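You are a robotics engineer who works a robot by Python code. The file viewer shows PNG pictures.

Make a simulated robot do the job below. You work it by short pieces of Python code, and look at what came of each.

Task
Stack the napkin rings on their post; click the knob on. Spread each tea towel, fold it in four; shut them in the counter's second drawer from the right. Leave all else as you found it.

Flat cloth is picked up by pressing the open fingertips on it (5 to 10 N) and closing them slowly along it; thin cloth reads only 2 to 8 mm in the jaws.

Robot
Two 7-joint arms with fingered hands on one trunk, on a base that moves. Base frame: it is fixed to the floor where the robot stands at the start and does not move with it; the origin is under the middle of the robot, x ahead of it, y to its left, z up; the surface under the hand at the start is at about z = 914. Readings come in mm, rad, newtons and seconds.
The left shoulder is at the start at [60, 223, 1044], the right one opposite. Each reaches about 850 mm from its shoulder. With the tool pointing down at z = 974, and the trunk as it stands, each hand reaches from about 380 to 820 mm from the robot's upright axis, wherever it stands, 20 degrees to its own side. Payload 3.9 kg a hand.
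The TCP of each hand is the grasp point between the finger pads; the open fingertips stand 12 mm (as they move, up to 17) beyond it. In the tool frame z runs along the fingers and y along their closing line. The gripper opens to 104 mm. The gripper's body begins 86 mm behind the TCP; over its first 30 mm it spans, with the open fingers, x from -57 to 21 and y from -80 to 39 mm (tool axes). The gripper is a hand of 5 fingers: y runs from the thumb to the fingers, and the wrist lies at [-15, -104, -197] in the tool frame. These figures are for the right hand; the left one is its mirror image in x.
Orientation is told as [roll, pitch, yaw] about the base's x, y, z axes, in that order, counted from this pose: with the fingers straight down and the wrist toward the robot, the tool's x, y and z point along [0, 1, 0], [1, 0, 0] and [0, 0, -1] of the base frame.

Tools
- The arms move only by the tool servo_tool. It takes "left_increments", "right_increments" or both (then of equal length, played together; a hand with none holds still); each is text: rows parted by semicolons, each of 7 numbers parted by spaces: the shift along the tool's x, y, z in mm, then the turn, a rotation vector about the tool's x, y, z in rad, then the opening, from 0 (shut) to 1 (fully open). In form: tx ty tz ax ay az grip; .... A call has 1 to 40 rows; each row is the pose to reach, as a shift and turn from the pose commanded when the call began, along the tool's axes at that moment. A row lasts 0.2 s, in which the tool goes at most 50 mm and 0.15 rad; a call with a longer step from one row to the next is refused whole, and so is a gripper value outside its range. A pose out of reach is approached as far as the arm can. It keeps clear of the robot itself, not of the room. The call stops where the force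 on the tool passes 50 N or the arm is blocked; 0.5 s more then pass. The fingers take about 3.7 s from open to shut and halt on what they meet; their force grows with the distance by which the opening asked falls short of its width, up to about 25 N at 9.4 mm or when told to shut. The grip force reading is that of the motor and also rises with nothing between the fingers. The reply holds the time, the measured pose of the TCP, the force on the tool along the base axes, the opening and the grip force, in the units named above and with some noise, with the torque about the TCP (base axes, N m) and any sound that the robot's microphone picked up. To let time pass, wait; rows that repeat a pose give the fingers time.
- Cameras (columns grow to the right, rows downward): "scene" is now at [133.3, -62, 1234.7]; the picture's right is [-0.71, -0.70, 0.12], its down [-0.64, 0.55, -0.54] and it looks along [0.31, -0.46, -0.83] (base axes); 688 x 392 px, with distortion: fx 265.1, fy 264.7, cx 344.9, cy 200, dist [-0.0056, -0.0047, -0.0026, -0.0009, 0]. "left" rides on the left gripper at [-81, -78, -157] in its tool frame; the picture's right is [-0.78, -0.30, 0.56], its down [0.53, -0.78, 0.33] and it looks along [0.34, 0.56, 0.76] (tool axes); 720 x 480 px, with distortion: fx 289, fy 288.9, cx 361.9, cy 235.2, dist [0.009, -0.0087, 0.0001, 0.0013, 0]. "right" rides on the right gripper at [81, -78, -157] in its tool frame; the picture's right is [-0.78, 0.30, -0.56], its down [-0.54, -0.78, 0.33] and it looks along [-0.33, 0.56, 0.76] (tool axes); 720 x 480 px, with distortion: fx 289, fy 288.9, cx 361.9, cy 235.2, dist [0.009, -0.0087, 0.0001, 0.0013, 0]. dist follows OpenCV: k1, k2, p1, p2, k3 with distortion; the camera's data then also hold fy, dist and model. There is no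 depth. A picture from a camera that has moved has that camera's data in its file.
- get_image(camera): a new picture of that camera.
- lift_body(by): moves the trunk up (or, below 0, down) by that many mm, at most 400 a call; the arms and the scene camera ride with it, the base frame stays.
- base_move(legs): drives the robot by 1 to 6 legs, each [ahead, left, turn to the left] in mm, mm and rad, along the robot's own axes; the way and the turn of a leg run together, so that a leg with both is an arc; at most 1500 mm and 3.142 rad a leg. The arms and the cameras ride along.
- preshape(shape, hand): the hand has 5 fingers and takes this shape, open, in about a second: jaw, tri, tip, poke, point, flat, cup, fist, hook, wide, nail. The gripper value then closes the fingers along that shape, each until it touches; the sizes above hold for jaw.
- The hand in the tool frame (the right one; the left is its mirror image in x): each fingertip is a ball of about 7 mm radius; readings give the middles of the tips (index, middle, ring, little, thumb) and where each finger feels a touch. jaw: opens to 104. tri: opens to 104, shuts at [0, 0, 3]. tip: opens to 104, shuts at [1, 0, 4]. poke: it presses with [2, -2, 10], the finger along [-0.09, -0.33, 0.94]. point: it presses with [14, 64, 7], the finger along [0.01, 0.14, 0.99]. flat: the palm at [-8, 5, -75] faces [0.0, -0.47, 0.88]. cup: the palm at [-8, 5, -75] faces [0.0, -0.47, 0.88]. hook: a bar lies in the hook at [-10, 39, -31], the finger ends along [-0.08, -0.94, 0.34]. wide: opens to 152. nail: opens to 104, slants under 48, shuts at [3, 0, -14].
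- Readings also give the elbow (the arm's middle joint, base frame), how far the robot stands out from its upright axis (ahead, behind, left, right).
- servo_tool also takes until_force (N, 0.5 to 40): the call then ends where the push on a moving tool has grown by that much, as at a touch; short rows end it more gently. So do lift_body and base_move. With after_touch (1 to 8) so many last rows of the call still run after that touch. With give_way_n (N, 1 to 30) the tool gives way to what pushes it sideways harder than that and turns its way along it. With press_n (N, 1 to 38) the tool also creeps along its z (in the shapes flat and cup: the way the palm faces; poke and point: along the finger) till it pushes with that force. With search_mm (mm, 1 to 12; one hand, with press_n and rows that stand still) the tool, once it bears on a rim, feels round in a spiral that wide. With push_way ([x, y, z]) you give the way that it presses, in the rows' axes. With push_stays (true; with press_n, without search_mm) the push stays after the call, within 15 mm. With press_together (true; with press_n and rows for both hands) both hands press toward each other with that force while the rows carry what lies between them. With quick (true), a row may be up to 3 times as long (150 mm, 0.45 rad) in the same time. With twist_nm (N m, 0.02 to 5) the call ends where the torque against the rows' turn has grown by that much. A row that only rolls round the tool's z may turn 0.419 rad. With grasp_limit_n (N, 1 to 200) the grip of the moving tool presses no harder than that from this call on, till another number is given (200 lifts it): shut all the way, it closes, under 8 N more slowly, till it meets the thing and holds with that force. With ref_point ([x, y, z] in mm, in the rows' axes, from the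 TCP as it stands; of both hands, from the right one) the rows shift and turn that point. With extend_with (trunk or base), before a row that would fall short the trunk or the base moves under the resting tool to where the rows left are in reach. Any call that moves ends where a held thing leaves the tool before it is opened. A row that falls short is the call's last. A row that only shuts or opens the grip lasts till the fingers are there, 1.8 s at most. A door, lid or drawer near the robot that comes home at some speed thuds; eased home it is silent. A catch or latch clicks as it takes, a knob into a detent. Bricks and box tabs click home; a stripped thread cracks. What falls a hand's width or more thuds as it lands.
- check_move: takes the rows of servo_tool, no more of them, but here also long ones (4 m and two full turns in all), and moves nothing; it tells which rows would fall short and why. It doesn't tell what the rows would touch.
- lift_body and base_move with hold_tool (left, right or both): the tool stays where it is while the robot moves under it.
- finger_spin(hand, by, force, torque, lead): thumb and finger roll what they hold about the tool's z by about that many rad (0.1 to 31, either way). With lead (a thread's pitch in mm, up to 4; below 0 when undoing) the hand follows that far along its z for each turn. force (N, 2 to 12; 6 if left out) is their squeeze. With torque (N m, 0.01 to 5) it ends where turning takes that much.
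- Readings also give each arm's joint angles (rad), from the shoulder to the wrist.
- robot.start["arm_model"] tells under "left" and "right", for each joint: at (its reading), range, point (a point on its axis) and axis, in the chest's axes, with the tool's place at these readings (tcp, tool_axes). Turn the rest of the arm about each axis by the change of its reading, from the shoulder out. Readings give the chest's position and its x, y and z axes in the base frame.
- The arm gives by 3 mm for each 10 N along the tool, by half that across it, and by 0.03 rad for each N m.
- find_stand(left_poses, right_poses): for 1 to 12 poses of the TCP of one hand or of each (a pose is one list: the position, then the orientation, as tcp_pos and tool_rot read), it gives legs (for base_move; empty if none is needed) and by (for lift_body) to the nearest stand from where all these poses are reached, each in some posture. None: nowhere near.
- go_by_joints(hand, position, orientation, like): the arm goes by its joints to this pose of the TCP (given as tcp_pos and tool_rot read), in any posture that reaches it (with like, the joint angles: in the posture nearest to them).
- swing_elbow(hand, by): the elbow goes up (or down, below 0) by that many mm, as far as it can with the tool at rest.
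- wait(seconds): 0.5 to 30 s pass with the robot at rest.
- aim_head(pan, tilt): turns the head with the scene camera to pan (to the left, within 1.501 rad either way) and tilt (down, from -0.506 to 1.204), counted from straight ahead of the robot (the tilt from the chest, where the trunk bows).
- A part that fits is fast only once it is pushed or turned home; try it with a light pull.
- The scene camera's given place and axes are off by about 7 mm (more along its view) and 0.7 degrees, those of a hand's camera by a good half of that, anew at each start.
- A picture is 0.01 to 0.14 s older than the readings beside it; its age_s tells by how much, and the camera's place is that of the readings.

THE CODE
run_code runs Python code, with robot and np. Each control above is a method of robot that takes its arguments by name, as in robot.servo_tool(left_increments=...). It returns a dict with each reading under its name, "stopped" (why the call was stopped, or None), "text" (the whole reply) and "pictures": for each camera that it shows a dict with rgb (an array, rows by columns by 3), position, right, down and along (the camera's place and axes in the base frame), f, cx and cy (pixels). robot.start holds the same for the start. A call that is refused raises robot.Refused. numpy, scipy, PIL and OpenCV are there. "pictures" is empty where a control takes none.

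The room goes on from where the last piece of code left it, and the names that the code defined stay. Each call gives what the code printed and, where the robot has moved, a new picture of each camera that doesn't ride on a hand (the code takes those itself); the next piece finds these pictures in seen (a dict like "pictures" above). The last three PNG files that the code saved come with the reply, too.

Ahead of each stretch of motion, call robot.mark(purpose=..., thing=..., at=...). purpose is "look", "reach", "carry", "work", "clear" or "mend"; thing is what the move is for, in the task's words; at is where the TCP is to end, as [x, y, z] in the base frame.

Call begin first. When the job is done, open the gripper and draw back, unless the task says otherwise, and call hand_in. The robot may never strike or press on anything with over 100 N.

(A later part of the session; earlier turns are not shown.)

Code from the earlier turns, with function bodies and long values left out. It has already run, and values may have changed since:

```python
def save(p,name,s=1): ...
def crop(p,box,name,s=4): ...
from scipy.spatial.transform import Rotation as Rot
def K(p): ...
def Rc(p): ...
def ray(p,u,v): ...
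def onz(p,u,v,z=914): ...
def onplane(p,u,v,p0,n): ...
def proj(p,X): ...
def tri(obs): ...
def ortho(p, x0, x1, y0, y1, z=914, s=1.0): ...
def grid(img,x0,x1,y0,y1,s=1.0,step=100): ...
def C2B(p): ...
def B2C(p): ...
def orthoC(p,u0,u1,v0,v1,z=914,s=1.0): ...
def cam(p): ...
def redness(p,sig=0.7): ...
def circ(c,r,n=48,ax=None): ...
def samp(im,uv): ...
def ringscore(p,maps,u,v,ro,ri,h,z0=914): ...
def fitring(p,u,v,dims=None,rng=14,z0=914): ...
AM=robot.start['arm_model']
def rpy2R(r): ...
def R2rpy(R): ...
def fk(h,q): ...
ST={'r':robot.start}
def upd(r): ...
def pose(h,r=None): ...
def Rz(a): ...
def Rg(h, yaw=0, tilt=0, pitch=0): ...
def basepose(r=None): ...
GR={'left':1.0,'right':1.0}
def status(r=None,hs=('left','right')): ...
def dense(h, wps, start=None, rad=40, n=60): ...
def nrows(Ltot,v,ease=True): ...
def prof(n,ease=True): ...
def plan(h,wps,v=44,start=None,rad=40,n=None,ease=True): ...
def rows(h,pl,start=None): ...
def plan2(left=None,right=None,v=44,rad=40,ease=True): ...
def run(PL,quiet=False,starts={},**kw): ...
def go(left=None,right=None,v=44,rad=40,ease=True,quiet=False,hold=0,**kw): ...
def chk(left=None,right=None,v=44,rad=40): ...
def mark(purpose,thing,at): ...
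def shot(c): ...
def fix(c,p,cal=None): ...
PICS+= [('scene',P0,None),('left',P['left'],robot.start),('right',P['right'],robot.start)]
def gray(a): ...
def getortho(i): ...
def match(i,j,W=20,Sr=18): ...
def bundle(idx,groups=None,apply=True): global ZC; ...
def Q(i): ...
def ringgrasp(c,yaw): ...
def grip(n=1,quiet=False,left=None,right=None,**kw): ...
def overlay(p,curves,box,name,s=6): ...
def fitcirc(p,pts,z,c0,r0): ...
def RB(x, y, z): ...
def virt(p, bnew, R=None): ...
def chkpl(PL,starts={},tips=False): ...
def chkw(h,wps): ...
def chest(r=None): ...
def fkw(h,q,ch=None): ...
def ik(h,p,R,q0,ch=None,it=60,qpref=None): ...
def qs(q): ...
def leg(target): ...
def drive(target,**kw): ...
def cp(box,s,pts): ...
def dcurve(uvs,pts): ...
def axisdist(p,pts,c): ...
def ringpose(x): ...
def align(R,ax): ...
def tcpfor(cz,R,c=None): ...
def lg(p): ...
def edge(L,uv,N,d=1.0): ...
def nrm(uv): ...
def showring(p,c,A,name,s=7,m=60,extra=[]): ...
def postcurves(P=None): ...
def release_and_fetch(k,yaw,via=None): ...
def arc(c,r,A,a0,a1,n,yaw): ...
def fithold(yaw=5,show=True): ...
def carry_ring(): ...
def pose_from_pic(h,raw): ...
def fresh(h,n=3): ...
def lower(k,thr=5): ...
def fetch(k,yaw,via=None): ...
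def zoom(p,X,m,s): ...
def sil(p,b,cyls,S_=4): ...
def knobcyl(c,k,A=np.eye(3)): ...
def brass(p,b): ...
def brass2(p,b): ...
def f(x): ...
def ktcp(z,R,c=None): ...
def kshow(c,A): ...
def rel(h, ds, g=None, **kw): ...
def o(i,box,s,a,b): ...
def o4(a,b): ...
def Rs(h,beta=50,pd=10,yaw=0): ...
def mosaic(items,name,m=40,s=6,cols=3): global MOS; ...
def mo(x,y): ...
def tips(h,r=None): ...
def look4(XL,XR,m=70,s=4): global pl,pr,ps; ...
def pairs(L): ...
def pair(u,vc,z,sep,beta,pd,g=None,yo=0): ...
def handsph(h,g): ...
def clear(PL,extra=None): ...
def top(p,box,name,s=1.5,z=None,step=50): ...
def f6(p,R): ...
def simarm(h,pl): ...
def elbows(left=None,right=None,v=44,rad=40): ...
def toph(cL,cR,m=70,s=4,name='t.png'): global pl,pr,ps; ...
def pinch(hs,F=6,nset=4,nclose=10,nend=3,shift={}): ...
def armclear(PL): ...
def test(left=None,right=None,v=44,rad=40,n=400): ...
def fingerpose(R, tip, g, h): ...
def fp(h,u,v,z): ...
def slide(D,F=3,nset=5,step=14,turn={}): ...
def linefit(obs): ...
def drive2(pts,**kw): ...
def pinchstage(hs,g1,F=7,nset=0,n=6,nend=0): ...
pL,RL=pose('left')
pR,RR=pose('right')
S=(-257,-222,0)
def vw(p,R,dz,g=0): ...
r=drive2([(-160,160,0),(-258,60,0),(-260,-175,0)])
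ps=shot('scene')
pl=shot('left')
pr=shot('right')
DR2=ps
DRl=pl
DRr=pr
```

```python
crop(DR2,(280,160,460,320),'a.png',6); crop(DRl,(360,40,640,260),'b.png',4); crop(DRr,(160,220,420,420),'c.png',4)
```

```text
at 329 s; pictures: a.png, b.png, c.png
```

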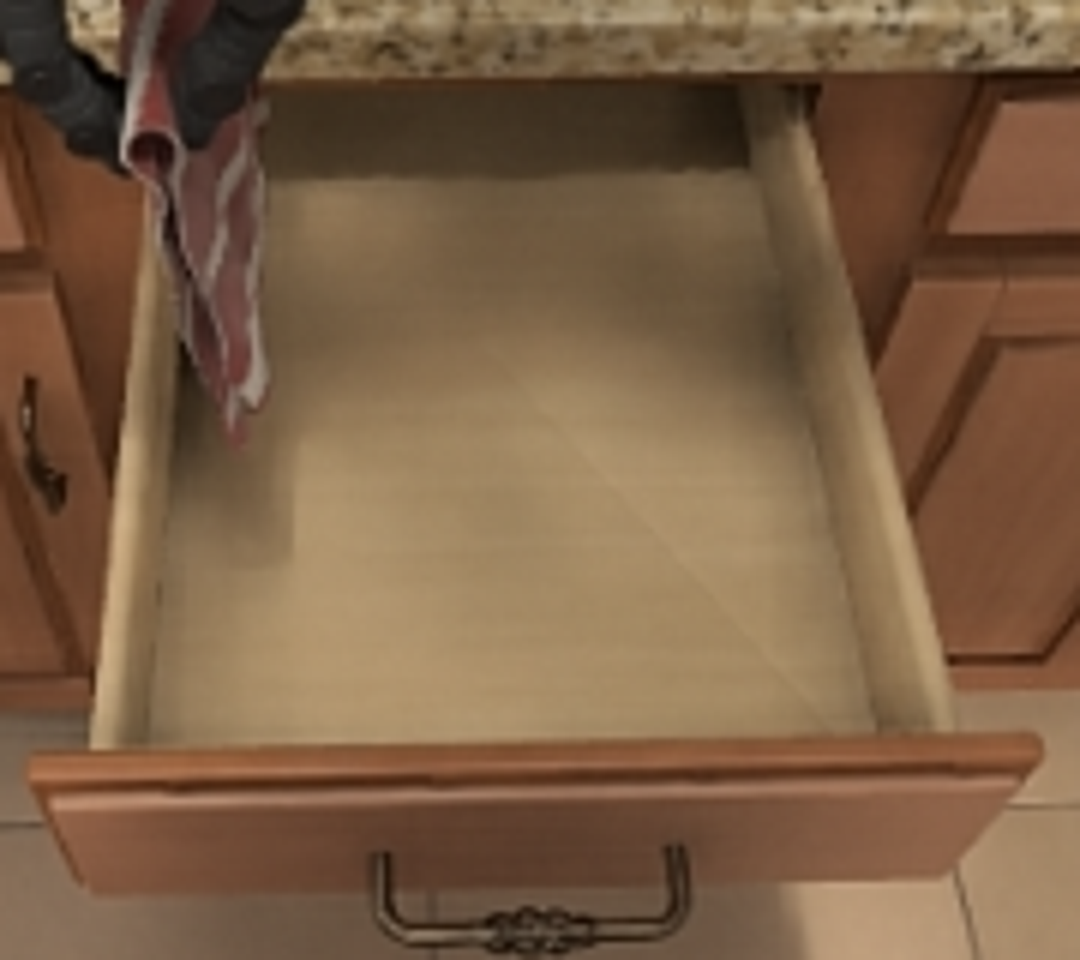

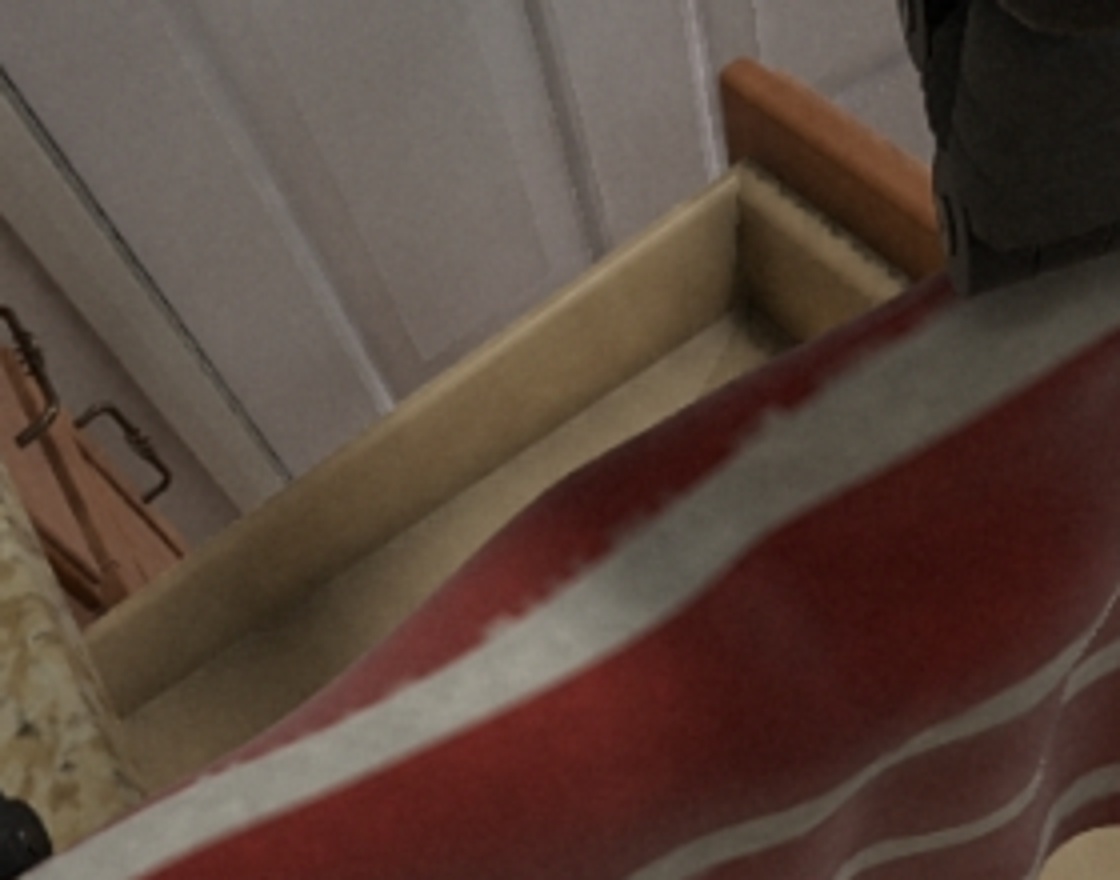

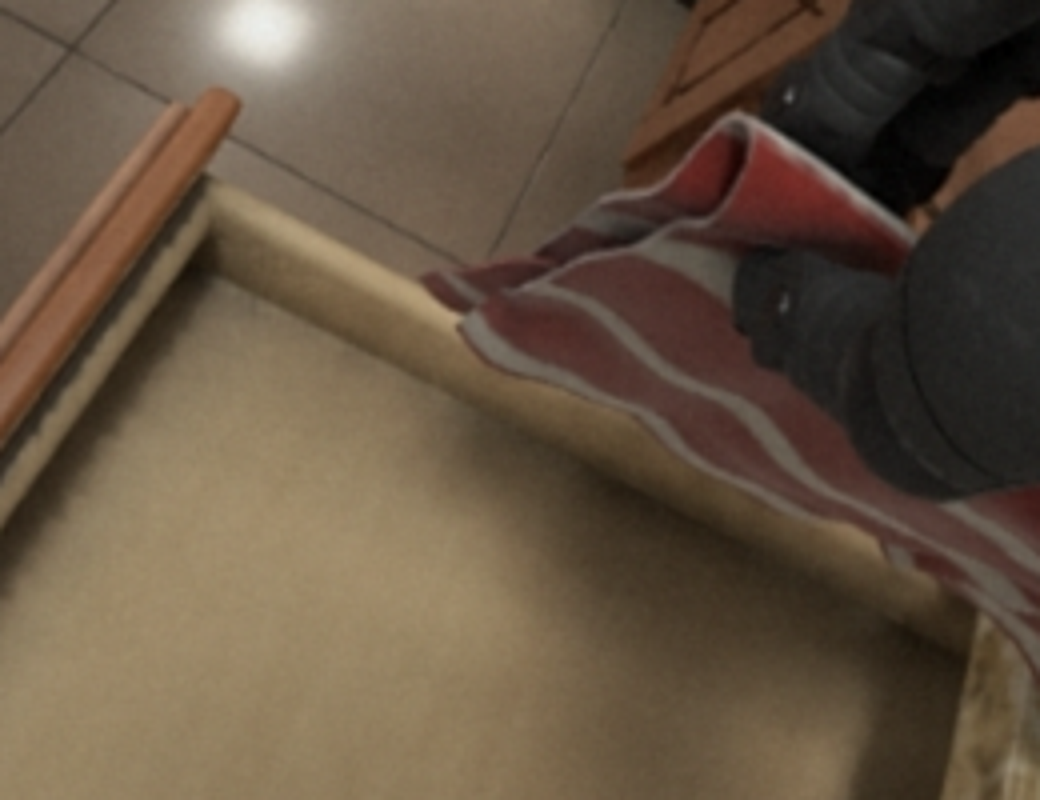

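```python
def px(box,s,x,y): return (box[0]+x/s-.5,box[1]+y/s-.5)
bs,bl,br=(280,160),(360,40),(160,220)
def lineu(obs):
    # line parallel to u: solve v,z from rays
    A=[];b=[]
    for p_,(x,y) in obs:
        o_,d=ray(p_,x,y); n=np.array([d[2],-d[1]]); n/=np.linalg.norm(n); A.append(n); b.append(n@o_[1:])
    A=np.array(A);b=np.array(b); x=np.linalg.lstsq(A,b,rcond=None)[0]; return x,A@x-b
print('right floor',lineu([(DR2,px(bs,6,875,730)),(DR2,px(bs,6,800,380)),(DRl,px(bl,4,120,720)),(DRl,px(bl,4,735,308))]))
print('right top outer',lineu([(DR2,px(bs,6,955,725)),(DR2,px(bs,6,822,170)),(DRl,px(bl,4,85,627)),(DRl,px(bl,4,738,165))]))
print('left floor',lineu([(DR2,px(bs,6,146,740)),(DR2,px(bs,6,172,420)),(DRr,px(br,4,212,272)),(DRr,px(br,4,965,662))]))
print('left top outer',lineu([(DR2,px(bs,6,90,740)),(DR2,px(bs,6,128,350)),(DRr,px(br,4,212,176)),(DRr,px(br,4,420,285))]))
print('front corners',tri([(DR2,*px(bs,6,30,758)),(DRr,*px(br,4,240,100))]),tri([(DR2,*px(bs,6,1035,733)),(DRl,*px(bl,4,722,70))]))
for z in(750,760): print(onz(DRl,*px(bl,4,738,308),z),onz(DRr,*px(br,4,210,270),z))
for z in(800,810): print(onz(DRl,*px(bl,4,738,180),z),onz(DRr,*px(br,4,212,205),z))
# counter edge
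print(onz(DRr,*px(br,4,975,615),895),onz(DRr,*px(br,4,945,795),895),onz(DRl,*px(bl,4,0,460),895),onz(DRl,*px(bl,4,150,800),895))
```

```text
right floor (array([-374.4,  755.6]), array([-0.8,  0.8,  1.4, -1.4]))
right top outer (array([-386.4,  817.2]), array([-0.3,  0.2,  0.6, -0.6]))
left floor (array([-70.4, 763.1]), array([-0.8,  0.9, -1.1,  1. ]))
left top outer (array([-56.9, 816.3]), array([-1.5,  1.6, -0.9,  0.8]))
front corners (array([ 39.5, -43.5, 848.5]), [0.7, 0.7]) (array([  44.8, -402.8,  848.8]), [0.3, 0.3])
[  62.3 -379.4  750. ] [ 62.7 -67.9 750. ]
[  65.9 -372.1  760. ] [ 62.6 -70.4 760. ]
[  47.5 -395.8  800. ] [ 50.6 -61.3 800. ]
[  51.9 -387.2  810. ] [ 50.8 -64.3 810. ]
[330.9 -88.1 895. ] [ 334.2 -142.   895. ] [ 346.5 -427.4  895. ] [ 344.  -234.6  895. ]
at 329 s; pictures: none, as the robot has not moved
```

```python
for h in('left','right'): fresh(h)
pL,RL=pose('left'); pR,RR=pose('right'); sep=pL[0]-pR[0]
ZF=758
def layin(zf,un=98,v0=-98,dv=0):
    sep=np.linalg.norm((pose('left')[0]-pose('right')[0])[:2])
    K_=[(v0,1040,0.1,0),(v0,zf+195,.6,0),(v0-3,zf+147,1,0),(v0-40,zf+100,1,.4),(v0-100,zf+48,1,.9),(v0-137+dv,zf+25,1,1)]
    WL=[((un+sep,v,z),Rg('left',-90,-13*a_,-14*b_),0) for v,z,a_,b_ in K_]
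    WR=[((un,v,z),Rg('right',90,-3*a_,14*b_),0) for v,z,a_,b_ in K_]
    return WL,WR
WL,WR=layin(ZF)
PL=plan2(WL,WR,v=28); print(len(PL['left']),chkpl(PL)[:600])
```

```text
15 every row is in reach
at 332 s; pictures: scene
```

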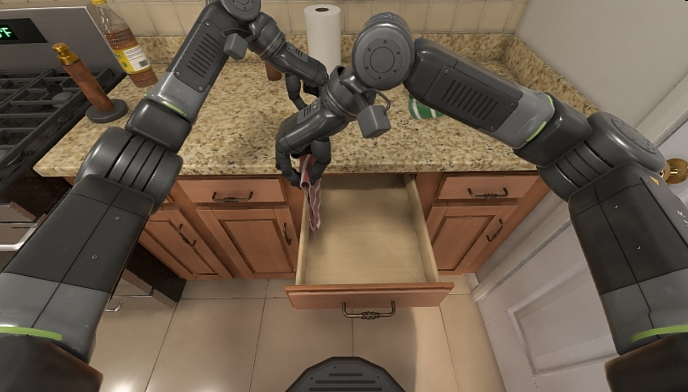

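```python
BOX={'dL':((50,500),(-70,-56),(740,817)),'dR':((50,500),(-387,-373),(740,817)),'dF':((45,62),(-387,-56),(740,817)),'dP':((25,46),(-404,-43),(735,849)),'floor':((45,500),(-387,-56),(740,758)),'ctr':((338,960),(-850,668),(872,914)),'cab':((365,960),(-850,668),(835,900))}
def boxd(S_,b):
    lo=np.array([x[0] for x in b]); hi=np.array([x[1] for x in b]); d=np.maximum(np.maximum(lo-S_[:,:3],S_[:,:3]-hi),0); return np.linalg.norm(d,axis=1)-S_[:,3]
def drclear(PL,lim=35):
    out={}
    for h,pl_ in PL.items():
        S_=np.array([np.c_[handsph(h,g)[:,:3]@R_.T+p_,handsph(h,g)[:,3]] for p_,R_,g in pl_]).reshape(-1,4)
        for k,b in BOX.items(): out[h[0]+':'+k]=boxd(S_,b).min()
    return {k:int(round(v)) for k,v in out.items() if v<lim}
def relpath(WL,WR):
    out=[]
    for W in(WL,WR):
        p_,R_,_=W[-1]; p_=np.array(p_,float)
        out.append([(p_+[0,-d,dz],R_,g) for d,dz,g in[(5,0,.11),(10,0,.17),(15,0,.22),(20,0,.28),(26,0,.33),(32,0,.39),(38,1,.44),(44,3,.46),(48,10,.46),(50,28,.46),(50,60,.46),(45,100,.46),(35,140,.46),(28,165,.46),(26,175,.46)]])
    return {'left':out[0],'right':out[1]}
PR_=relpath(WL,WR)
print(drclear(PL),drclear(PR_),clear(PL).get('hands'),armclear(PL))
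```

```text
{'l:floor': 11, 'l:ctr': 3, 'l:cab': 30, 'r:dF': 17, 'r:dP': 27, 'r:floor': 13} {'l:dR': 26, 'l:floor': 6, 'l:ctr': 2, 'l:cab': 29, 'r:dR': 26, 'r:dF': 17, 'r:dP': 27, 'r:floor': 8} 33 {}
at 332 s; pictures: none, as the robot has not moved
```

```python
def layin(zf,un=97,v0=-98,dv=0,sl=3):
    sep=np.linalg.norm((pose('left')[0]-pose('right')[0])[:2])-sl
    K_=[(v0,1040,0.1,0),(v0,zf+195,.7,0),(v0-3,zf+147,1,0),(v0-40,zf+100,1,.4),(v0-100,zf+48,1,.9),(v0-137+dv,zf+26,1,1)]
    WL=[((un+sep,v,z),Rg('left',-90,-19*a_,-14*b_),0) for v,z,a_,b_ in K_]
    WR=[((un,v,z),Rg('right',90,-3*a_,14*b_),0) for v,z,a_,b_ in K_]
    return WL,WR
WL,WR=layin(ZF); PL=plan2(WL,WR,v=26); t_=chkpl(PL); print(t_[:300],drclear(PL),clear(PL).get('hands'))
if 'short' not in t_:
    mark('carry','red tea towel',WR[-1][0])
    r=run(PL)
    ps=shot('scene'); pl=shot('left'); pr=shot('right')
    crop(ps,(260,120,500,330),'a.png',4); save(pl,'b.png'); save(pr,'c.png')
```

```text
every row is in reach {'l:floor': 11, 'l:ctr': 13, 'r:dF': 16, 'r:dP': 27, 'r:floor': 14} 15
t 336.0 stopped: None base [-259.2 -174.6] -0.4996625069721119 chest [-279.6 -171.8 1195.5]
  left [ 286.1 -235.6  783.7] rpy [ 19.6  13.1 -85.4] F [-0.6 -0.1  0.4] w 6.6 gf 24.5 elbow [ 22.2  41.  997. ] q 0.92 0.02 -1.05 1.09 0.78 -1.09 -0.78
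  right [  97.9 -235.7  783.8] rpy [ -3.  -13.8  90.7] F [-0.4 -0.4  0.3] w 6.8 gf 24.8 elbow [ -67.  -619.9 1035. ] q 0.84 0.81 -1.39 1.80 1.69 -0.64 -1.01
   > left joints allow a turn about the tool's z of: [0.698, -1.222]
   > right joints allow a turn about the tool's z of: [0.175, -1.745]
at 336 s; pictures: scene, a.png, b.png, c.png
```

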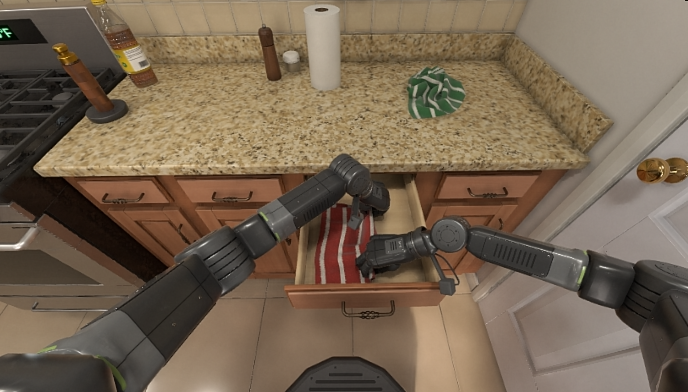

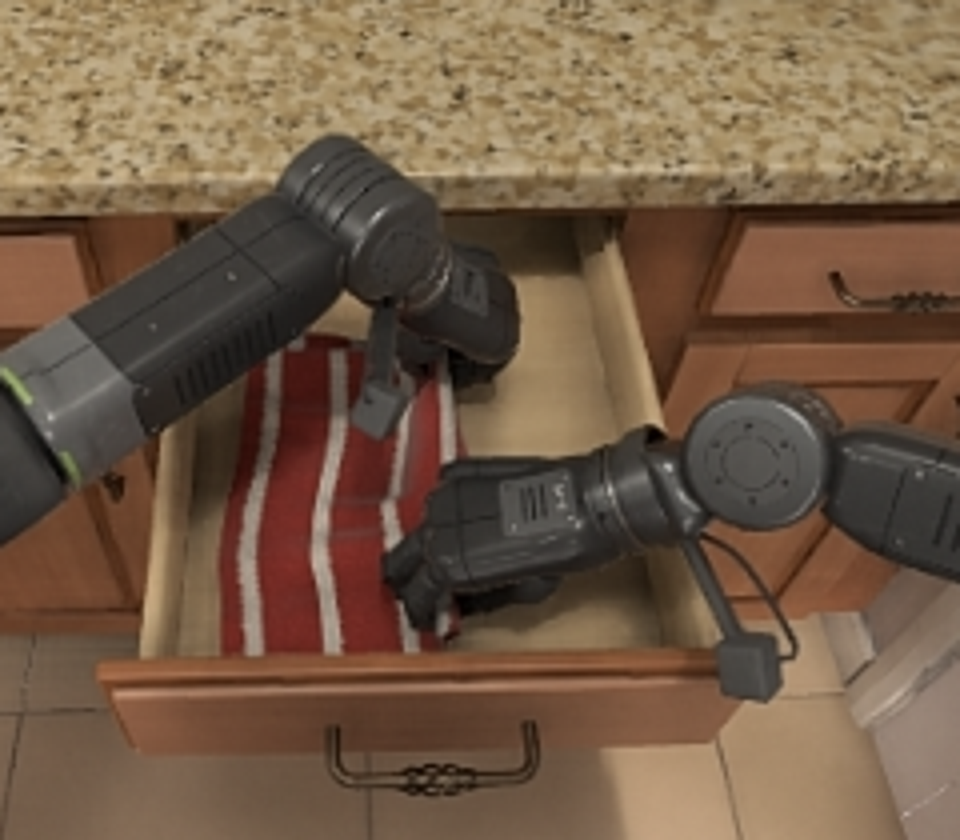

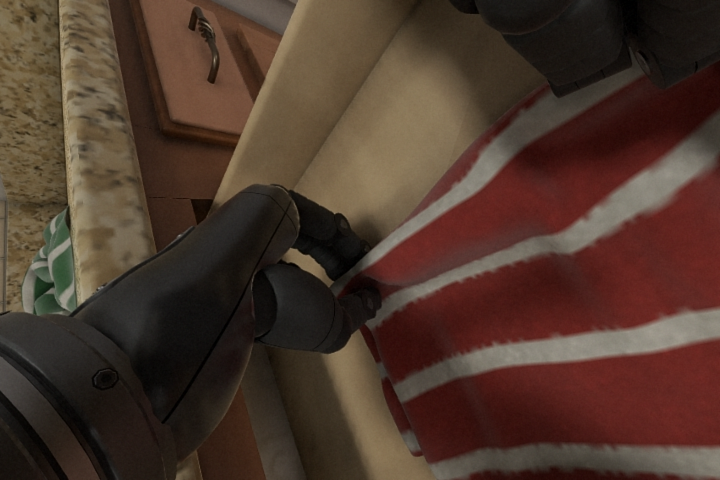

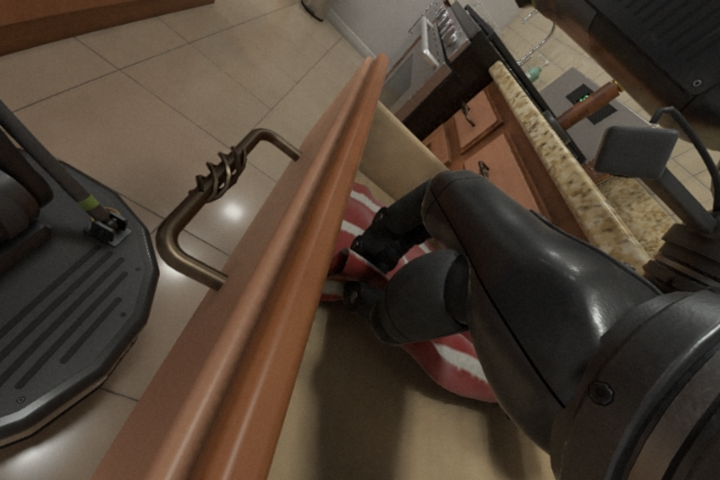

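```python
for h in('left','right'): fresh(h)
PR_=relpath(WL,WR); t_=chkpl(PR_); print(t_[:300],drclear(PR_),armclear(PR_))
if 'short' not in t_:
    mark('clear','red tea towel',PR_['right'][-1][0])
    r=run(PR_)
    ps=shot('scene'); pl=shot('left'); pr=shot('right')
    crop(ps,(260,120,500,330),'a.png',4); save(pl,'b.png'); save(pr,'c.png')
```

```text
every row is in reach {'l:dR': 25, 'l:floor': 7, 'l:ctr': 12, 'r:dR': 26, 'r:dF': 16, 'r:dP': 27, 'r:floor': 9} {}
t 339.5 stopped: None base [-259.2 -174.6] -0.4996625069721119 chest [-279.6 -172.1 1196.3]
  left [ 285.3 -261.4  958.8] rpy [ 19.6  13.4 -85.3] F [-0.1 -0.  -0.2] w 45.2 gf 0.0 elbow [  78.2   52.6 1117. ] q 1.33 0.06 -1.24 1.25 1.11 -1.26 -0.52
  right [  97.4 -262.3  959.1] rpy [ -3.5 -14.3  90.8] F [-0.4 -0.5  0. ] w 45.4 gf 0.1 elbow [ -69.5 -660.3 1116. ] q 1.13 1.00 -1.25 2.09 1.82 -0.85 -0.74
   > left joints allow a turn about the tool's z of: [0.873, -1.222]
   > right joints allow a turn about the tool's z of: [2.793, -1.745]
at 340 s; pictures: scene, a.png, b.png, c.png
```

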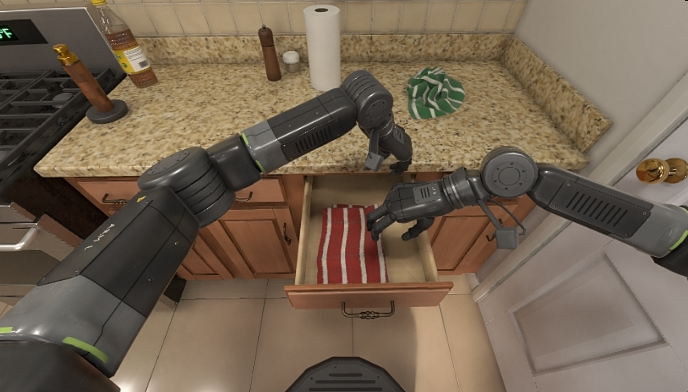

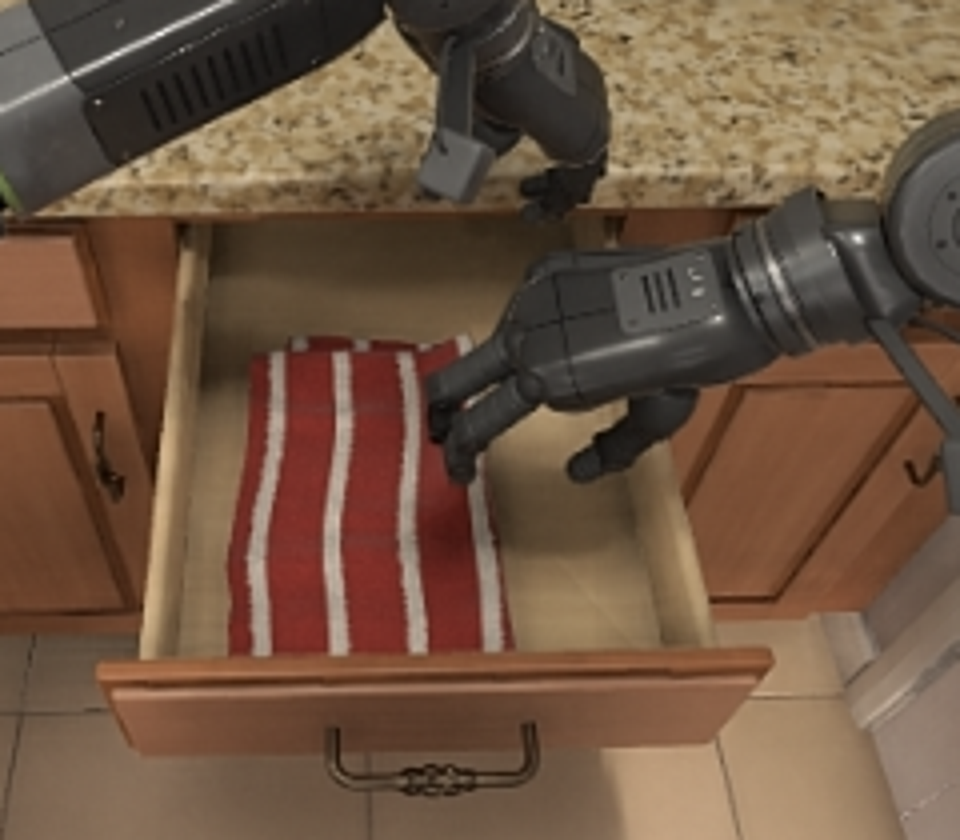

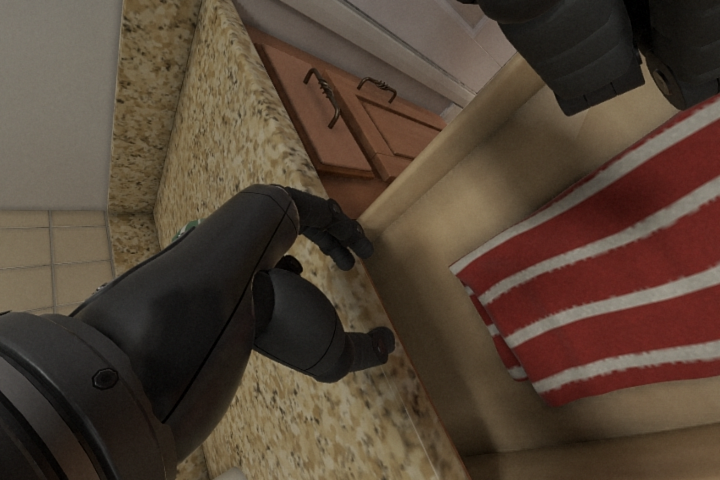

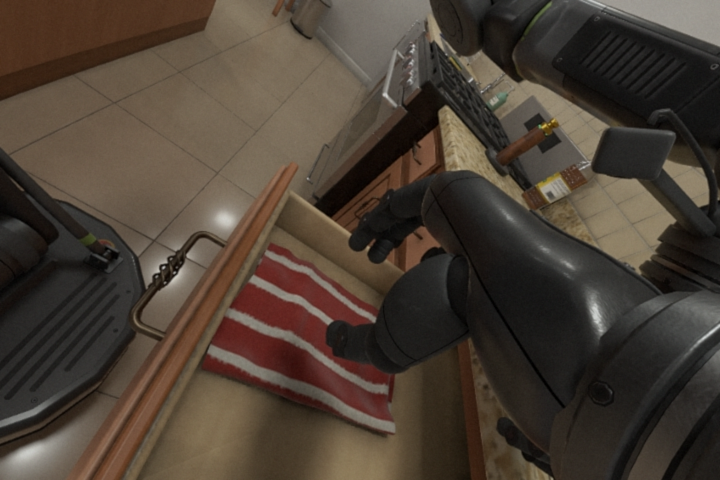

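```python
for h in('left','right'): fresh(h)
SB=(52,-250,0)
rdyL=virt((770,-95,1262),SB,Rs('left',55,5)); rdyR=virt((770,-480,1262),SB,Rs('right',45,10)); print(rdyL[0],rdyR[0])
WR=[((35,-290,935),Rg('right',65,0,20),.4),((-14,-305,865),Rg('right',35,0,30),.3),((-12,-310,808),Rg('right',25,0,38),.3),((60,-310,803),Rg('right',20,0,45),.3),((200,-310,798),Rg('right',12,0,58),.3),((318,-310,795),Rg('right',8,0,66),.3)]
WL=[((320,-190,1040),Rg('left',-75,-5,15),.4),((400,-90,1170),Rot.from_matrix([Rg('left',-60,20,10),rdyL[1]]).mean().as_matrix(),.3),(rdyL[0],rdyL[1],.3)]
PL=plan2(WL,WR,v=36); print(len(PL['left']),chkpl(PL)[:700],clear(PL),armclear(PL))
print(simarm('right',PL['right'])[:,:3].round(0))
for p_,R_,g in PL['right']:
    S_=handsph('right',g); X=S_[:,:3]@R_.T+p_; m=(X[:,2]-S_[:,3]<849); print(p_.round(0),(X[m,0]+S_[m,3]).max().round(0) if m.any() else None,end=' | ')
```

```text
[ 460.2  -25.9 1262. ] [ 456.8 -410.8 1262. ]
28 right hand would fall short: row 8, 9, 10, 11, 12, 13 (row 8: joint 4 at its end (1 is at the shoulder); short by 5.0 mm and 0.035 rad; another posture of the arm reaches the last pose; with extend_with the robot looks for a place from which the rows are in reach) {'r:counter': 13, 'hands': 15} {'rarm:rwall': 32}
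[[ -81. -667. 1117.]
 [ -99. -678. 1120.]
 [-117. -688. 1124.]
 [-135. -696. 1129.]
 [-153. -703. 1134.]
 [-168. -707. 1136.]
 [-183. -710. 1133.]
 [-197. -710. 1126.]
 [-211. -710. 1116.]
 [-225. -708. 1105.]
 [-240. -704. 1092.]
 [-257. -698. 1077.]
 [-277. -689. 1059.]
 [-298. -676. 1039.]
 [-311. -661. 1020.]
 [-314. -648. 1002.]
 [-309. -636.  985.]
 [-300. -624.  970.]
 [-290. -611.  955.]
 [-277. -598.  942.]
 [-262. -585.  930.]
 [-245. -571.  920.]
 [-225. -559.  913.]
 [-205. -547.  908.]
 [-182. -534.  906.]
 [-159. -521.  905.]
 [-141. -510.  906.]
 [-132. -504.  907.]]
[  90. -265.  957.] None | [  79. -270.  952.] None | [  67. -275.  948.] None | [  56. -281.  943.] None | [  45. -286.  938.] None | [  35. -290.  931.] None | [  26. -293.  922.] None | [  19. -295.  912.] None | [  11. -297.  901.] None | [   4. -300.  891.] None | [  -3. -302.  880.] None | [ -10. -304.  868.] -18.0 | [ -13. -306.  851.] -21.0 | [ -13. -308.  832.] 18.0 | [  -4. -309.  816.] 25.0 | [  14. -310.  807.] 43.0 | [  40. -310.  804.] 69.0 | [  68. -310.  803.] 96.0 | [  95. -310.  802.] 122.0 | [ 123. -310.  801.] 149.0 | [ 150. -310.  800.] 176.0 | [ 178. -310.  799.] 203.0 | [ 205. -310.  798.] 229.0 | [ 233. -310.  797.] 256.0 | [ 260. -310.  796.] 283.0 | [ 288. -310.  796.] 310.0 | [ 308. -310.  795.] 330.0 | [ 318. -310.  795.] 339.0 |
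at 340 s; pictures: scene
```

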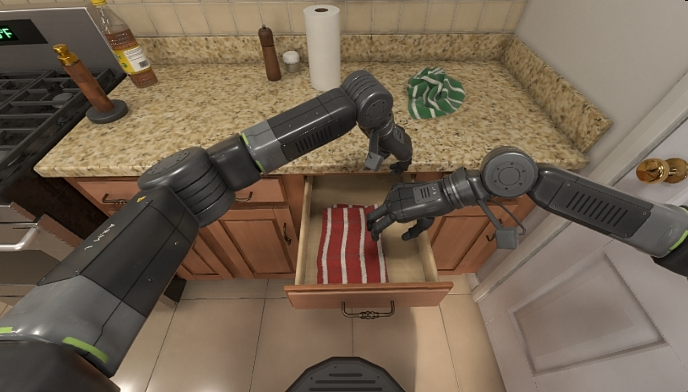

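```python
WR=[((45,-295,935),Rg('right',62,0,42),.4),((-12,-325,878),Rg('right',28,0,62),.3),((-8,-335,806),Rg('right',14,0,67),.3),((60,-335,798),Rg('right',10,0,68),.3),((200,-330,796),Rg('right',8,0,68),.3),((318,-328,795),Rg('right',6,0,68),.3)]
WL=[((350,-190,1040),Rg('left',-75,-5,15),.4),((420,-90,1170),Rot.from_matrix([Rg('left',-60,20,10),rdyL[1]]).mean().as_matrix(),.3),(rdyL[0],rdyL[1],.3)]
PL=plan2(WL,WR,v=36); print(len(PL['left']),chkpl(PL)[:700],clear(PL),armclear(PL))
print(simarm('right',PL['right'])[::2,:3].round(0))
for p_,R_,g in PL['right']:
    S_=handsph('right',g); X=S_[:,:3]@R_.T+p_; m=(X[:,2]-S_[:,3]<849)&(X[:,1]+S_[:,3]>-404); print(p_.round(0),(X[m,0]+S_[m,3]).max().round(0) if m.any() else None,end=' | ')
print(drclear({'right':PL['right'][:14]}))
```

```text
28 every row is in reach {'r:counter': 14, 'hands': 15} {'rarm:rwall': 34}
[[ -83. -668. 1114.]
 [-130. -691. 1116.]
 [-172. -704. 1120.]
 [-223. -706. 1100.]
 [-302. -682. 1052.]
 [-389. -621. 1011.]
 [-455. -537.  992.]
 [-483. -451.  980.]
 [-467. -385.  956.]
 [-423. -365.  923.]
 [-373. -362.  896.]
 [-316. -360.  878.]
 [-255. -356.  870.]
 [-198. -352.  873.]]
[  93. -264.  957.] None | [  85. -269.  954.] None | [  78. -274.  950.] None | [  70. -279.  947.] None | [  63. -284.  943.] None | [  55. -289.  940.] None | [  47. -293.  935.] None | [  40. -298.  929.] None | [  32. -302.  922.] None | [  23. -306.  913.] None | [  15. -311.  905.] None | [   7. -315.  897.] None | [  -1. -319.  889.] None | [  -8. -323.  878.] -8.0 | [ -10. -327.  859.] -11.0 | [  -9. -331.  833.] 13.0 | [   0. -334.  812.] 22.0 | [  24. -335.  802.] 45.0 | [  56. -335.  799.] 77.0 | [  89. -334.  798.] 109.0 | [ 121. -333.  797.] 142.0 | [ 153. -332.  797.] 174.0 | [ 186. -331.  796.] 206.0 | [ 218.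 -330.  796.] 238.0 | [ 250. -329.  796.] 270.0 | [ 282. -329.  795.] 303.0 | [ 307. -328.  795.] 327.0 | [ 318. -328.  795.] 338.0 | {'r:dP': 30}
at 340 s; pictures: scene
```

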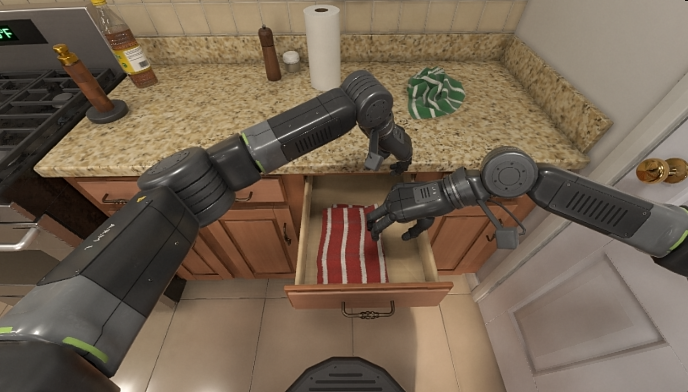

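```python
d_=[onz(DR2,476,303,0),onz(DR2,505,388,0)]; print(d_)
if max(x[1] for x in d_)<-800:
    PL=plan2(WL,WR,v=32)
    mark('reach','second drawer from the right',(-8,-335,806))
    k=next(i for i,x in enumerate(PL['right']) if x[0][2]<815)
    mark('work','second drawer from the right',(345,-328,795))
    r=run(PL)
    if not r['stopped']:
        fresh('right',1); p_,R_=pose('right')
        r=run({'right':[(np.array([u,-328,795.]),R_,.3) for u in(325,330,335,339,343,347,351,354)]},until_force=9)
        print([l for l in r['text'].split('\n') if 'hear' in l])
    ps=shot('scene'); save(ps,'a.png',2)
```

```text
[array([ 268.9, -854.3,    0. ]), array([ -97.8, -867.1,    0. ])]
t 347.0 stopped: None base [-259.2 -174.6] -0.4996625069721119 chest [-280.5 -169.7 1196.1]
  left [ 458.6  -26.2 1263.4] rpy [-87.1   3.9  34.5] F [ 0.2  0.9 -0.8] w 31.0 gf 0.1 elbow [  39.6  186.  1088. ] q 1.17 0.46 -0.54 1.42 0.64 -0.77 1.82
  right [ 317.1 -325.8  795.5] rpy [ -0.2 -68.    6.5] F [-3.  -1.9  0.1] w 29.8 gf 0.1 elbow [-188.8 -368.2  873. ] q 0.13 -0.08 0.02 1.20 2.85 -0.54 -2.94
   > right_touch: [-, [-12.9, 22.3, 13.3], -, -, -]
   > left joints allow a turn about the tool's z of: [1.92, -1.745]
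   > right joints allow a turn about the tool's z of: [0.0, -1.745]
t 349.4 stopped: stopped in row 8 (right hand): the force on the tool changed by as much as was asked; the commanded pose now lies on the row's line, as far along as the tool got base [-259.  -174.7] -0.4996625069721119 chest [-280.2 -169.6 1196.1]
  right [ 346.8 -328.2  794.6] rpy [ -0.4 -68.1   6.7] F [-3.8 -1.7  0.3] w 29.6 gf 0.0 elbow [-155.6 -367.7  880. ] q 0.23 -0.09 0.05 1.07 2.83 -0.58 -2.93
   > right_touch: [[4.2, 24.2, 12.1], [-12.8, 20.4, 11.8], -, -, -]
   > right joints allow a turn about the tool's z of: [0.175, -5.585]
   > heard: thud
   > stopped in row 8 (right hand): the force on the tool changed by as much as was asked; the commanded pose now lies on the row's line, as far along as the tool got
['heard: thud']
at 349 s; pictures: scene, a.png
```

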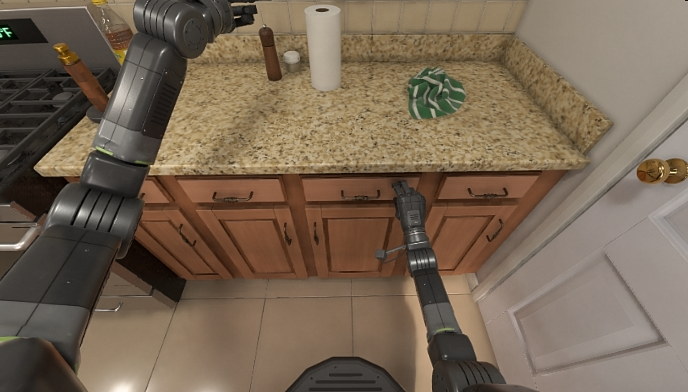

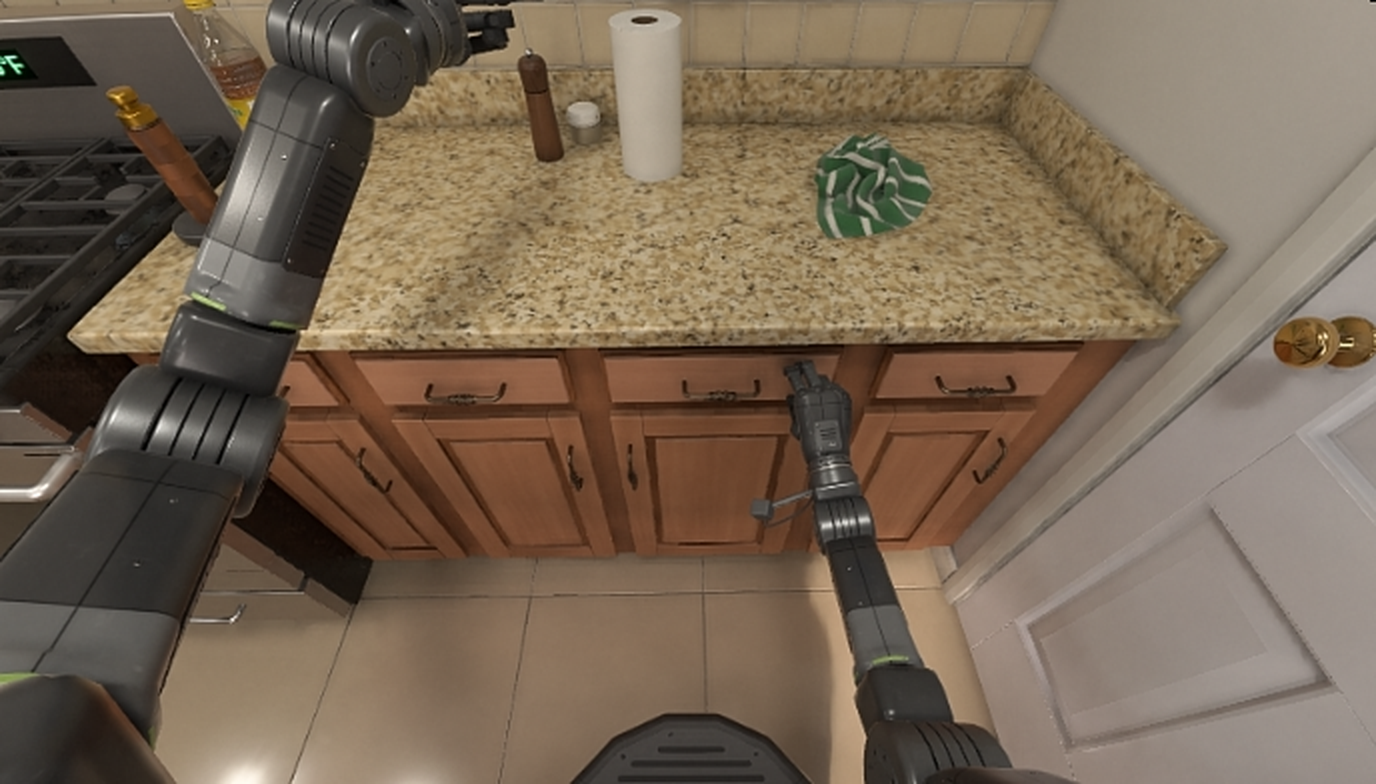

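```python
fresh('right'); fresh('left',1)
def mid(Ra,Rb,t): 
    return Ra@Rot.from_rotvec(t*Rot.from_matrix(Ra.T@Rb).as_rotvec()).as_matrix()
p_,R_=pose('right')
WR=[((305,-333,805),R_,.3),((270,-360,900),mid(R_,rdyR[1],.2),.3),((320,-395,1080),mid(R_,rdyR[1],.6),.3),(rdyR[0],rdyR[1],.3)]
PL=plan2(None,WR,v=46); print(len(PL['right']),chkpl(PL)[:700],clear(PL),armclear(PL))
print(simarm('right',PL['right'])[::2].round(2))
```

```text
15 right hand would fall short: row 11, 12, 13, 14, 15 (row 11: joint 3, 5 at its end (1 is at the shoulder); short by 45.0 mm and 0.122 rad; another posture of the arm reaches the last pose; with extend_with the robot looks for a place from which the rows are in reach) {'r:counter': -15} {}
[[-183.1 -367.7  874.2    0.1   -0.1    0.     1.2    2.8   -0.5   -2.9]
 [-239.5 -391.6  868.    -0.     0.    -0.     1.6    2.9   -0.2   -2.6]
 [-234.8 -432.6  870.8   -0.     0.1   -0.1    1.9    2.9    0.1   -2.3]
 [-184.7 -504.6  894.     0.1    0.4   -0.2    2.     2.9    0.5   -1.8]
 [-122.5 -593.3  968.     0.4    0.7   -0.4    2.     2.9    0.8   -1.3]
 [ -64.1 -628.5 1058.1    0.9    0.8   -0.7    1.9    2.9    0.9   -1. ]
 [ -19.7 -612.6 1103.8    1.1    0.8   -0.7    1.8    2.9    0.9   -1. ]
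 [  47.5 -431.8 1048.8    1.1    0.1    0.1    1.6    2.9    1.2   -1.7]]
at 349 s; pictures: scene
```

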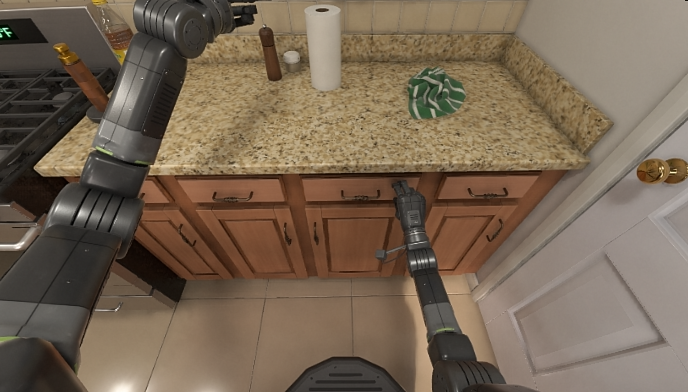

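```python
def jpath(h,pT,RT,qT0,via=None,n=6,g=None):
    q0=np.array(ST['r'][h+'_joint angles']); ch=chest()
    qT,e,_=ik(h,np.array(pT,float),RT,qT0,ch); W=[]
    for t in np.linspace(0,1,n+1)[1:]:
        x,Rr,_,_=fkw(h,q0+(qT-q0)*t,ch); W.append([x,Rr,GR[h] if g is None else g])
    W[-1][:2]=np.array(pT,float),RT
    return qT,e,W
qT,e,W=jpath('right',rdyR[0],rdyR[1],[1.17,.46,-.54,1.42,.64,-.77,-1.82]); print(qT,e)
for w in W: print(w[0].round(0),w[1][:,2].round(2),w[1][:,1].round(2))
P_=[(280,-335,830),(270,-345,900),(300,-365,1010),(350,-385,1110),(405,-400,1195),rdyR[0]]
WR=[((305,-333,800),pose('right')[1],.3)]+[(np.array(a_,float),w[1],.3) for a_,w in zip(P_,W)]
PL=plan2(None,WR,v=46); print(len(PL['right']),chkpl(PL)[:700],clear(PL),armclear(PL))
print(simarm('right',PL['right'])[::2].round(2))
```

```text
[ 2.3  0.6 -2.6  1.4  0.2 -0.3 -2.5] 12.723224566180324
[ 400. -157.  973.] [ 0.9  0.3 -0.1] [-0.1  0.7  0.7]
[ 391.  -65. 1052.] [0.9 0.5 0.1] [-0.5  0.9 -0. ]
[ 404.  -64. 1085.] [0.8 0.6 0.2] [-0.2  0.6 -0.8]
[ 439. -135. 1130.] [0.7 0.7 0.2] [ 0.3  0.1 -1. ]
[ 466. -253. 1198.] [0.6 0.8 0.1] [ 0.6 -0.4 -0.6]
[ 457. -411. 1262.] [ 0.7  0.7 -0.1] [ 0.7 -0.7 -0.1]
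37 right hand would fall short: row 14, 15, 16, 17, 18, 19, 20, 21, 22, 23, 24, 25 (row 14: joint 7 at its end (1 is at the shoulder); short by 12.0 mm and 0.14 rad; another posture of the arm reaches the last pose; with extend_with the robot looks for a place from which the rows are in reach) {'r:counter': -15} {}
[[-183.5 -367.7  874.1    0.1   -0.1    0.     1.2    2.8   -0.5   -2.9]
 [-197.9 -401.8  871.2    0.1    0.    -0.     1.2    2.8   -0.7   -2.9]
 [-188.3 -438.3  876.1    0.1    0.1   -0.1    1.2    2.7   -0.8   -3. ]
 [-175.7 -471.2  885.2    0.2    0.2   -0.1    1.2    2.6   -0.9   -3. ]
 [-169.8 -486.7  891.     0.2    0.3   -0.1    1.2    2.4   -1.    -3. ]
 [-166.9 -490.1  892.9    0.2    0.3   -0.1    1.3    2.2   -1.1   -3. ]
 [-161.7 -490.   894.2    0.2    0.3    0.     1.4    2.    -1.2   -3. ]
 [-151.6 -488.4  896.5    0.3    0.3    0.1    1.5    1.8   -1.3   -3. ]
 [-137.2 -493.5  903.     0.3    0.3    0.1    1.6    1.6   -1.3   -3. ]
 [-124.7 -517.3  917.5    0.4    0.4    0.1    1.6    1.5   -1.3   -3. ]
 [-113.9 -558.2  945.4    0.4    0.5   -0.1    1.7    1.5   -1.2   -3. ]
 [-102.5 -604.7  991.     0.6    0.7   -0.3    1.7    1.5   -1.    -3. ]
 [ -91.5 -643.7 1052.5    0.8    0.9   -0.6    1.8    1.5   -0.8   -3. ]
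 [ -79.8 -665.5 1122.4    1.1    1.    -1.     1.7    1.4   -0.6   -3. ]
 [ -66.9 -667.2 1207.7    1.7    1.1   -1.7    1.7    1.3   -0.4   -3. ]
 [ -55.9 -647.9 1276.6    2.     0.9   -2.1    1.6    0.9   -0.2   -3. ]
 [ -45.6 -632.6 1296.9    2.1    0.9   -2.2    1.6    0.7   -0.3   -3. ]
 [ -34.9 -610.4 1322.9    2.2    0.8   -2.3    1.5    0.5   -0.3   -3. ]
 [ -29.  -597.  1335.2    2.2    0.7   -2.3    1.4    0.5   -0.3   -3. ]]
at 349 s; pictures: scene
```

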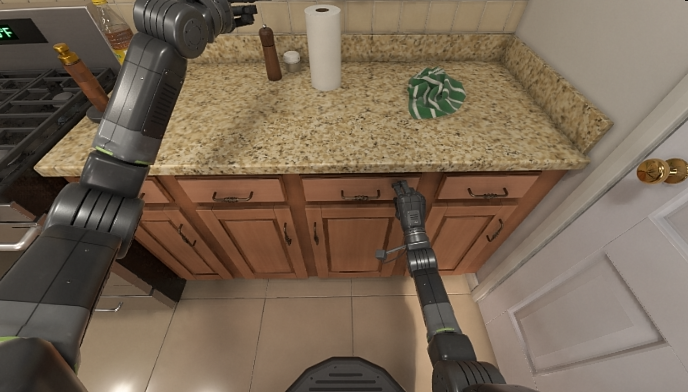

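```python
last=None
for i,(c_,p_,r_) in enumerate(PICS):
    if r_ is last: continue
    last=r_
    try:
        x=pose('right',r_)[0]
        if x[2]>1150: print(i,round(r_['time']),x.round(0),qs(r_['right_joint angles']),'|',qs(r_['left_joint angles']))
    except Exception as e: pass
print(AM['right']['range'])
```

```text
46 165 [ 609.  -77. 1250.] 1.02 0.64 -0.37 2.08 0.62 -1.39 2.13 | 1.04 0.72 -0.42 2.08 0.67 -1.33 2.17
49 168 [ 866.  -58. 1237.] 1.38 0.21 -0.53 0.89 0.44 -0.70 1.79 | 1.41 0.28 -0.58 0.82 0.88 -0.55 1.45
52 171 [ 848.  -28. 1238.] 1.34 0.20 -0.56 1.02 0.35 -0.78 1.91 | 1.33 0.28 -0.58 1.02 0.67 -0.62 1.67
55 174 [ 856.  -25. 1239.] 1.36 0.18 -0.56 0.96 0.35 -0.75 1.90 | 1.36 0.26 -0.58 0.96 0.69 -0.60 1.64
58 179 [ 498.  -12. 1558.] 1.91 0.31 -0.42 1.74 0.67 -1.84 2.12 | 1.91 0.42 -0.40 1.73 0.77 -1.81 2.09
61 184 [ 507.  187. 1558.] 1.91 0.31 -0.42 1.74 0.67 -1.84 2.12 | 1.91 0.42 -0.40 1.73 0.77 -1.81 2.09
64 189 [ 858.  192. 1381.] 1.60 0.13 -0.54 0.76 0.51 -0.64 1.71 | 1.59 0.22 -0.49 0.77 0.66 -0.65 1.54
[[-1.15192, 2.96706], [-0.40143, 2.56563], [-2.56563, 2.56563], [0.03491, 2.51327], [-2.86234, 2.86234], [-2.00713, 2.00713], [-3.00197, 3.00197]]
at 349 s; pictures: none, as the robot has not moved
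```

```python
qT,e,W=jpath('right',rdyR[0],rdyR[1],[1.2,.35,-.5,1.4,.45,-.95,1.95],n=8); print(qT,e)
for w in W: print(w[0].round(0),w[1][:,2].round(2),w[1][:,1].round(2))
```

```text
[ 1.1  0.4 -0.2  1.4  0.5 -1.   1.6] 1.7735870805382154e-13
[ 371. -294.  881.] [ 0.9  0.4 -0.2] [ 0.3 -0.   1. ]
[ 378. -266.  947.] [ 0.7  0.7 -0.2] [ 0.3 -0.1  0.9]
[ 379. -249.  997.] [ 0.5  0.8 -0.3] [ 0.5 -0.   0.9]
[ 384. -249. 1036.] [ 0.3  0.9 -0.3] [0.7 0.  0.7]
[ 398. -264. 1075.] [ 0.2  0.9 -0.4] [0.9 0.  0.5]
[ 420. -296. 1122.] [ 0.3  0.9 -0.4] [ 0.9 -0.2  0.3]
[ 444. -345. 1183.] [ 0.5  0.8 -0.3] [ 0.9 -0.5  0.1]
[ 457. -411. 1262.] [ 0.7  0.7 -0.1] [ 0.7 -0.7 -0.1]
at 349 s; pictures: none, as the robot has not moved
```

```python
P_=[(288,-325,830),(272,-318,905),(285,-318,980),(315,-325,1045),(350,-340,1105),(390,-360,1160),(425,-385,1212),rdyR[0]]
WR=[((318,-329,801),pose('right')[1],.3)]+[(np.array(a_,float),w[1],.3) for a_,w in zip(P_,W)]
PL=plan2(None,WR,v=46); t_=chkpl(PL); print(len(PL['right']),t_[:700],drclear(PL),clear(PL),armclear(PL))
o_=simarm('right',PL['right']); print(o_[::3].round(2))
if 'short' not in t_ and drclear(PL).get('r:ctr',99)>12 and o_[:,1].min()>-720:
    mark('clear','second drawer from the right',rdyR[0])
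    r=run(PL)
    r=upd(robot.aim_head(pan=0,tilt=0.5))
    ps=shot('scene'); save(ps,'a.png',2)
```

```text
21 right hand would fall short: row 20, 21 (row 20: joint 3, 5 at its end (1 is at the shoulder); short by 15.0 mm and 0.105 rad; another posture of the arm reaches the last pose; with extend_with the robot looks for a place from which the rows are in reach) {'r:dR': -52, 'r:dF': -19, 'r:dP': -6, 'r:floor': -33, 'r:ctr': 25, 'r:cab': 25} {'r:counter': -15} {}
[[-182.3 -367.5  874.4    0.1   -0.1    0.     1.2    2.8   -0.5   -2.9]
 [-197.7 -443.4  875.4    0.1    0.2   -0.1    1.3    2.9   -0.7   -2.5]
 [-168.9 -542.   914.6    0.2    0.5   -0.3    1.5    2.9   -0.5   -1.9]
 [ -91.9 -624.8 1023.     0.7    0.8   -0.7    1.6    2.9   -0.4   -1.2]
 [ -46.5 -650.5 1157.5    1.4    1.    -1.4    1.5    2.8   -0.2   -0.4]
 [ -35.5 -633.2 1271.9    2.     0.9   -2.1    1.4    2.9   -0.     0.2]
 [ -32.9 -577.  1366.     2.3    0.6   -2.6    1.4    2.9    0.2    0.9]]
at 349 s; pictures: scene
```

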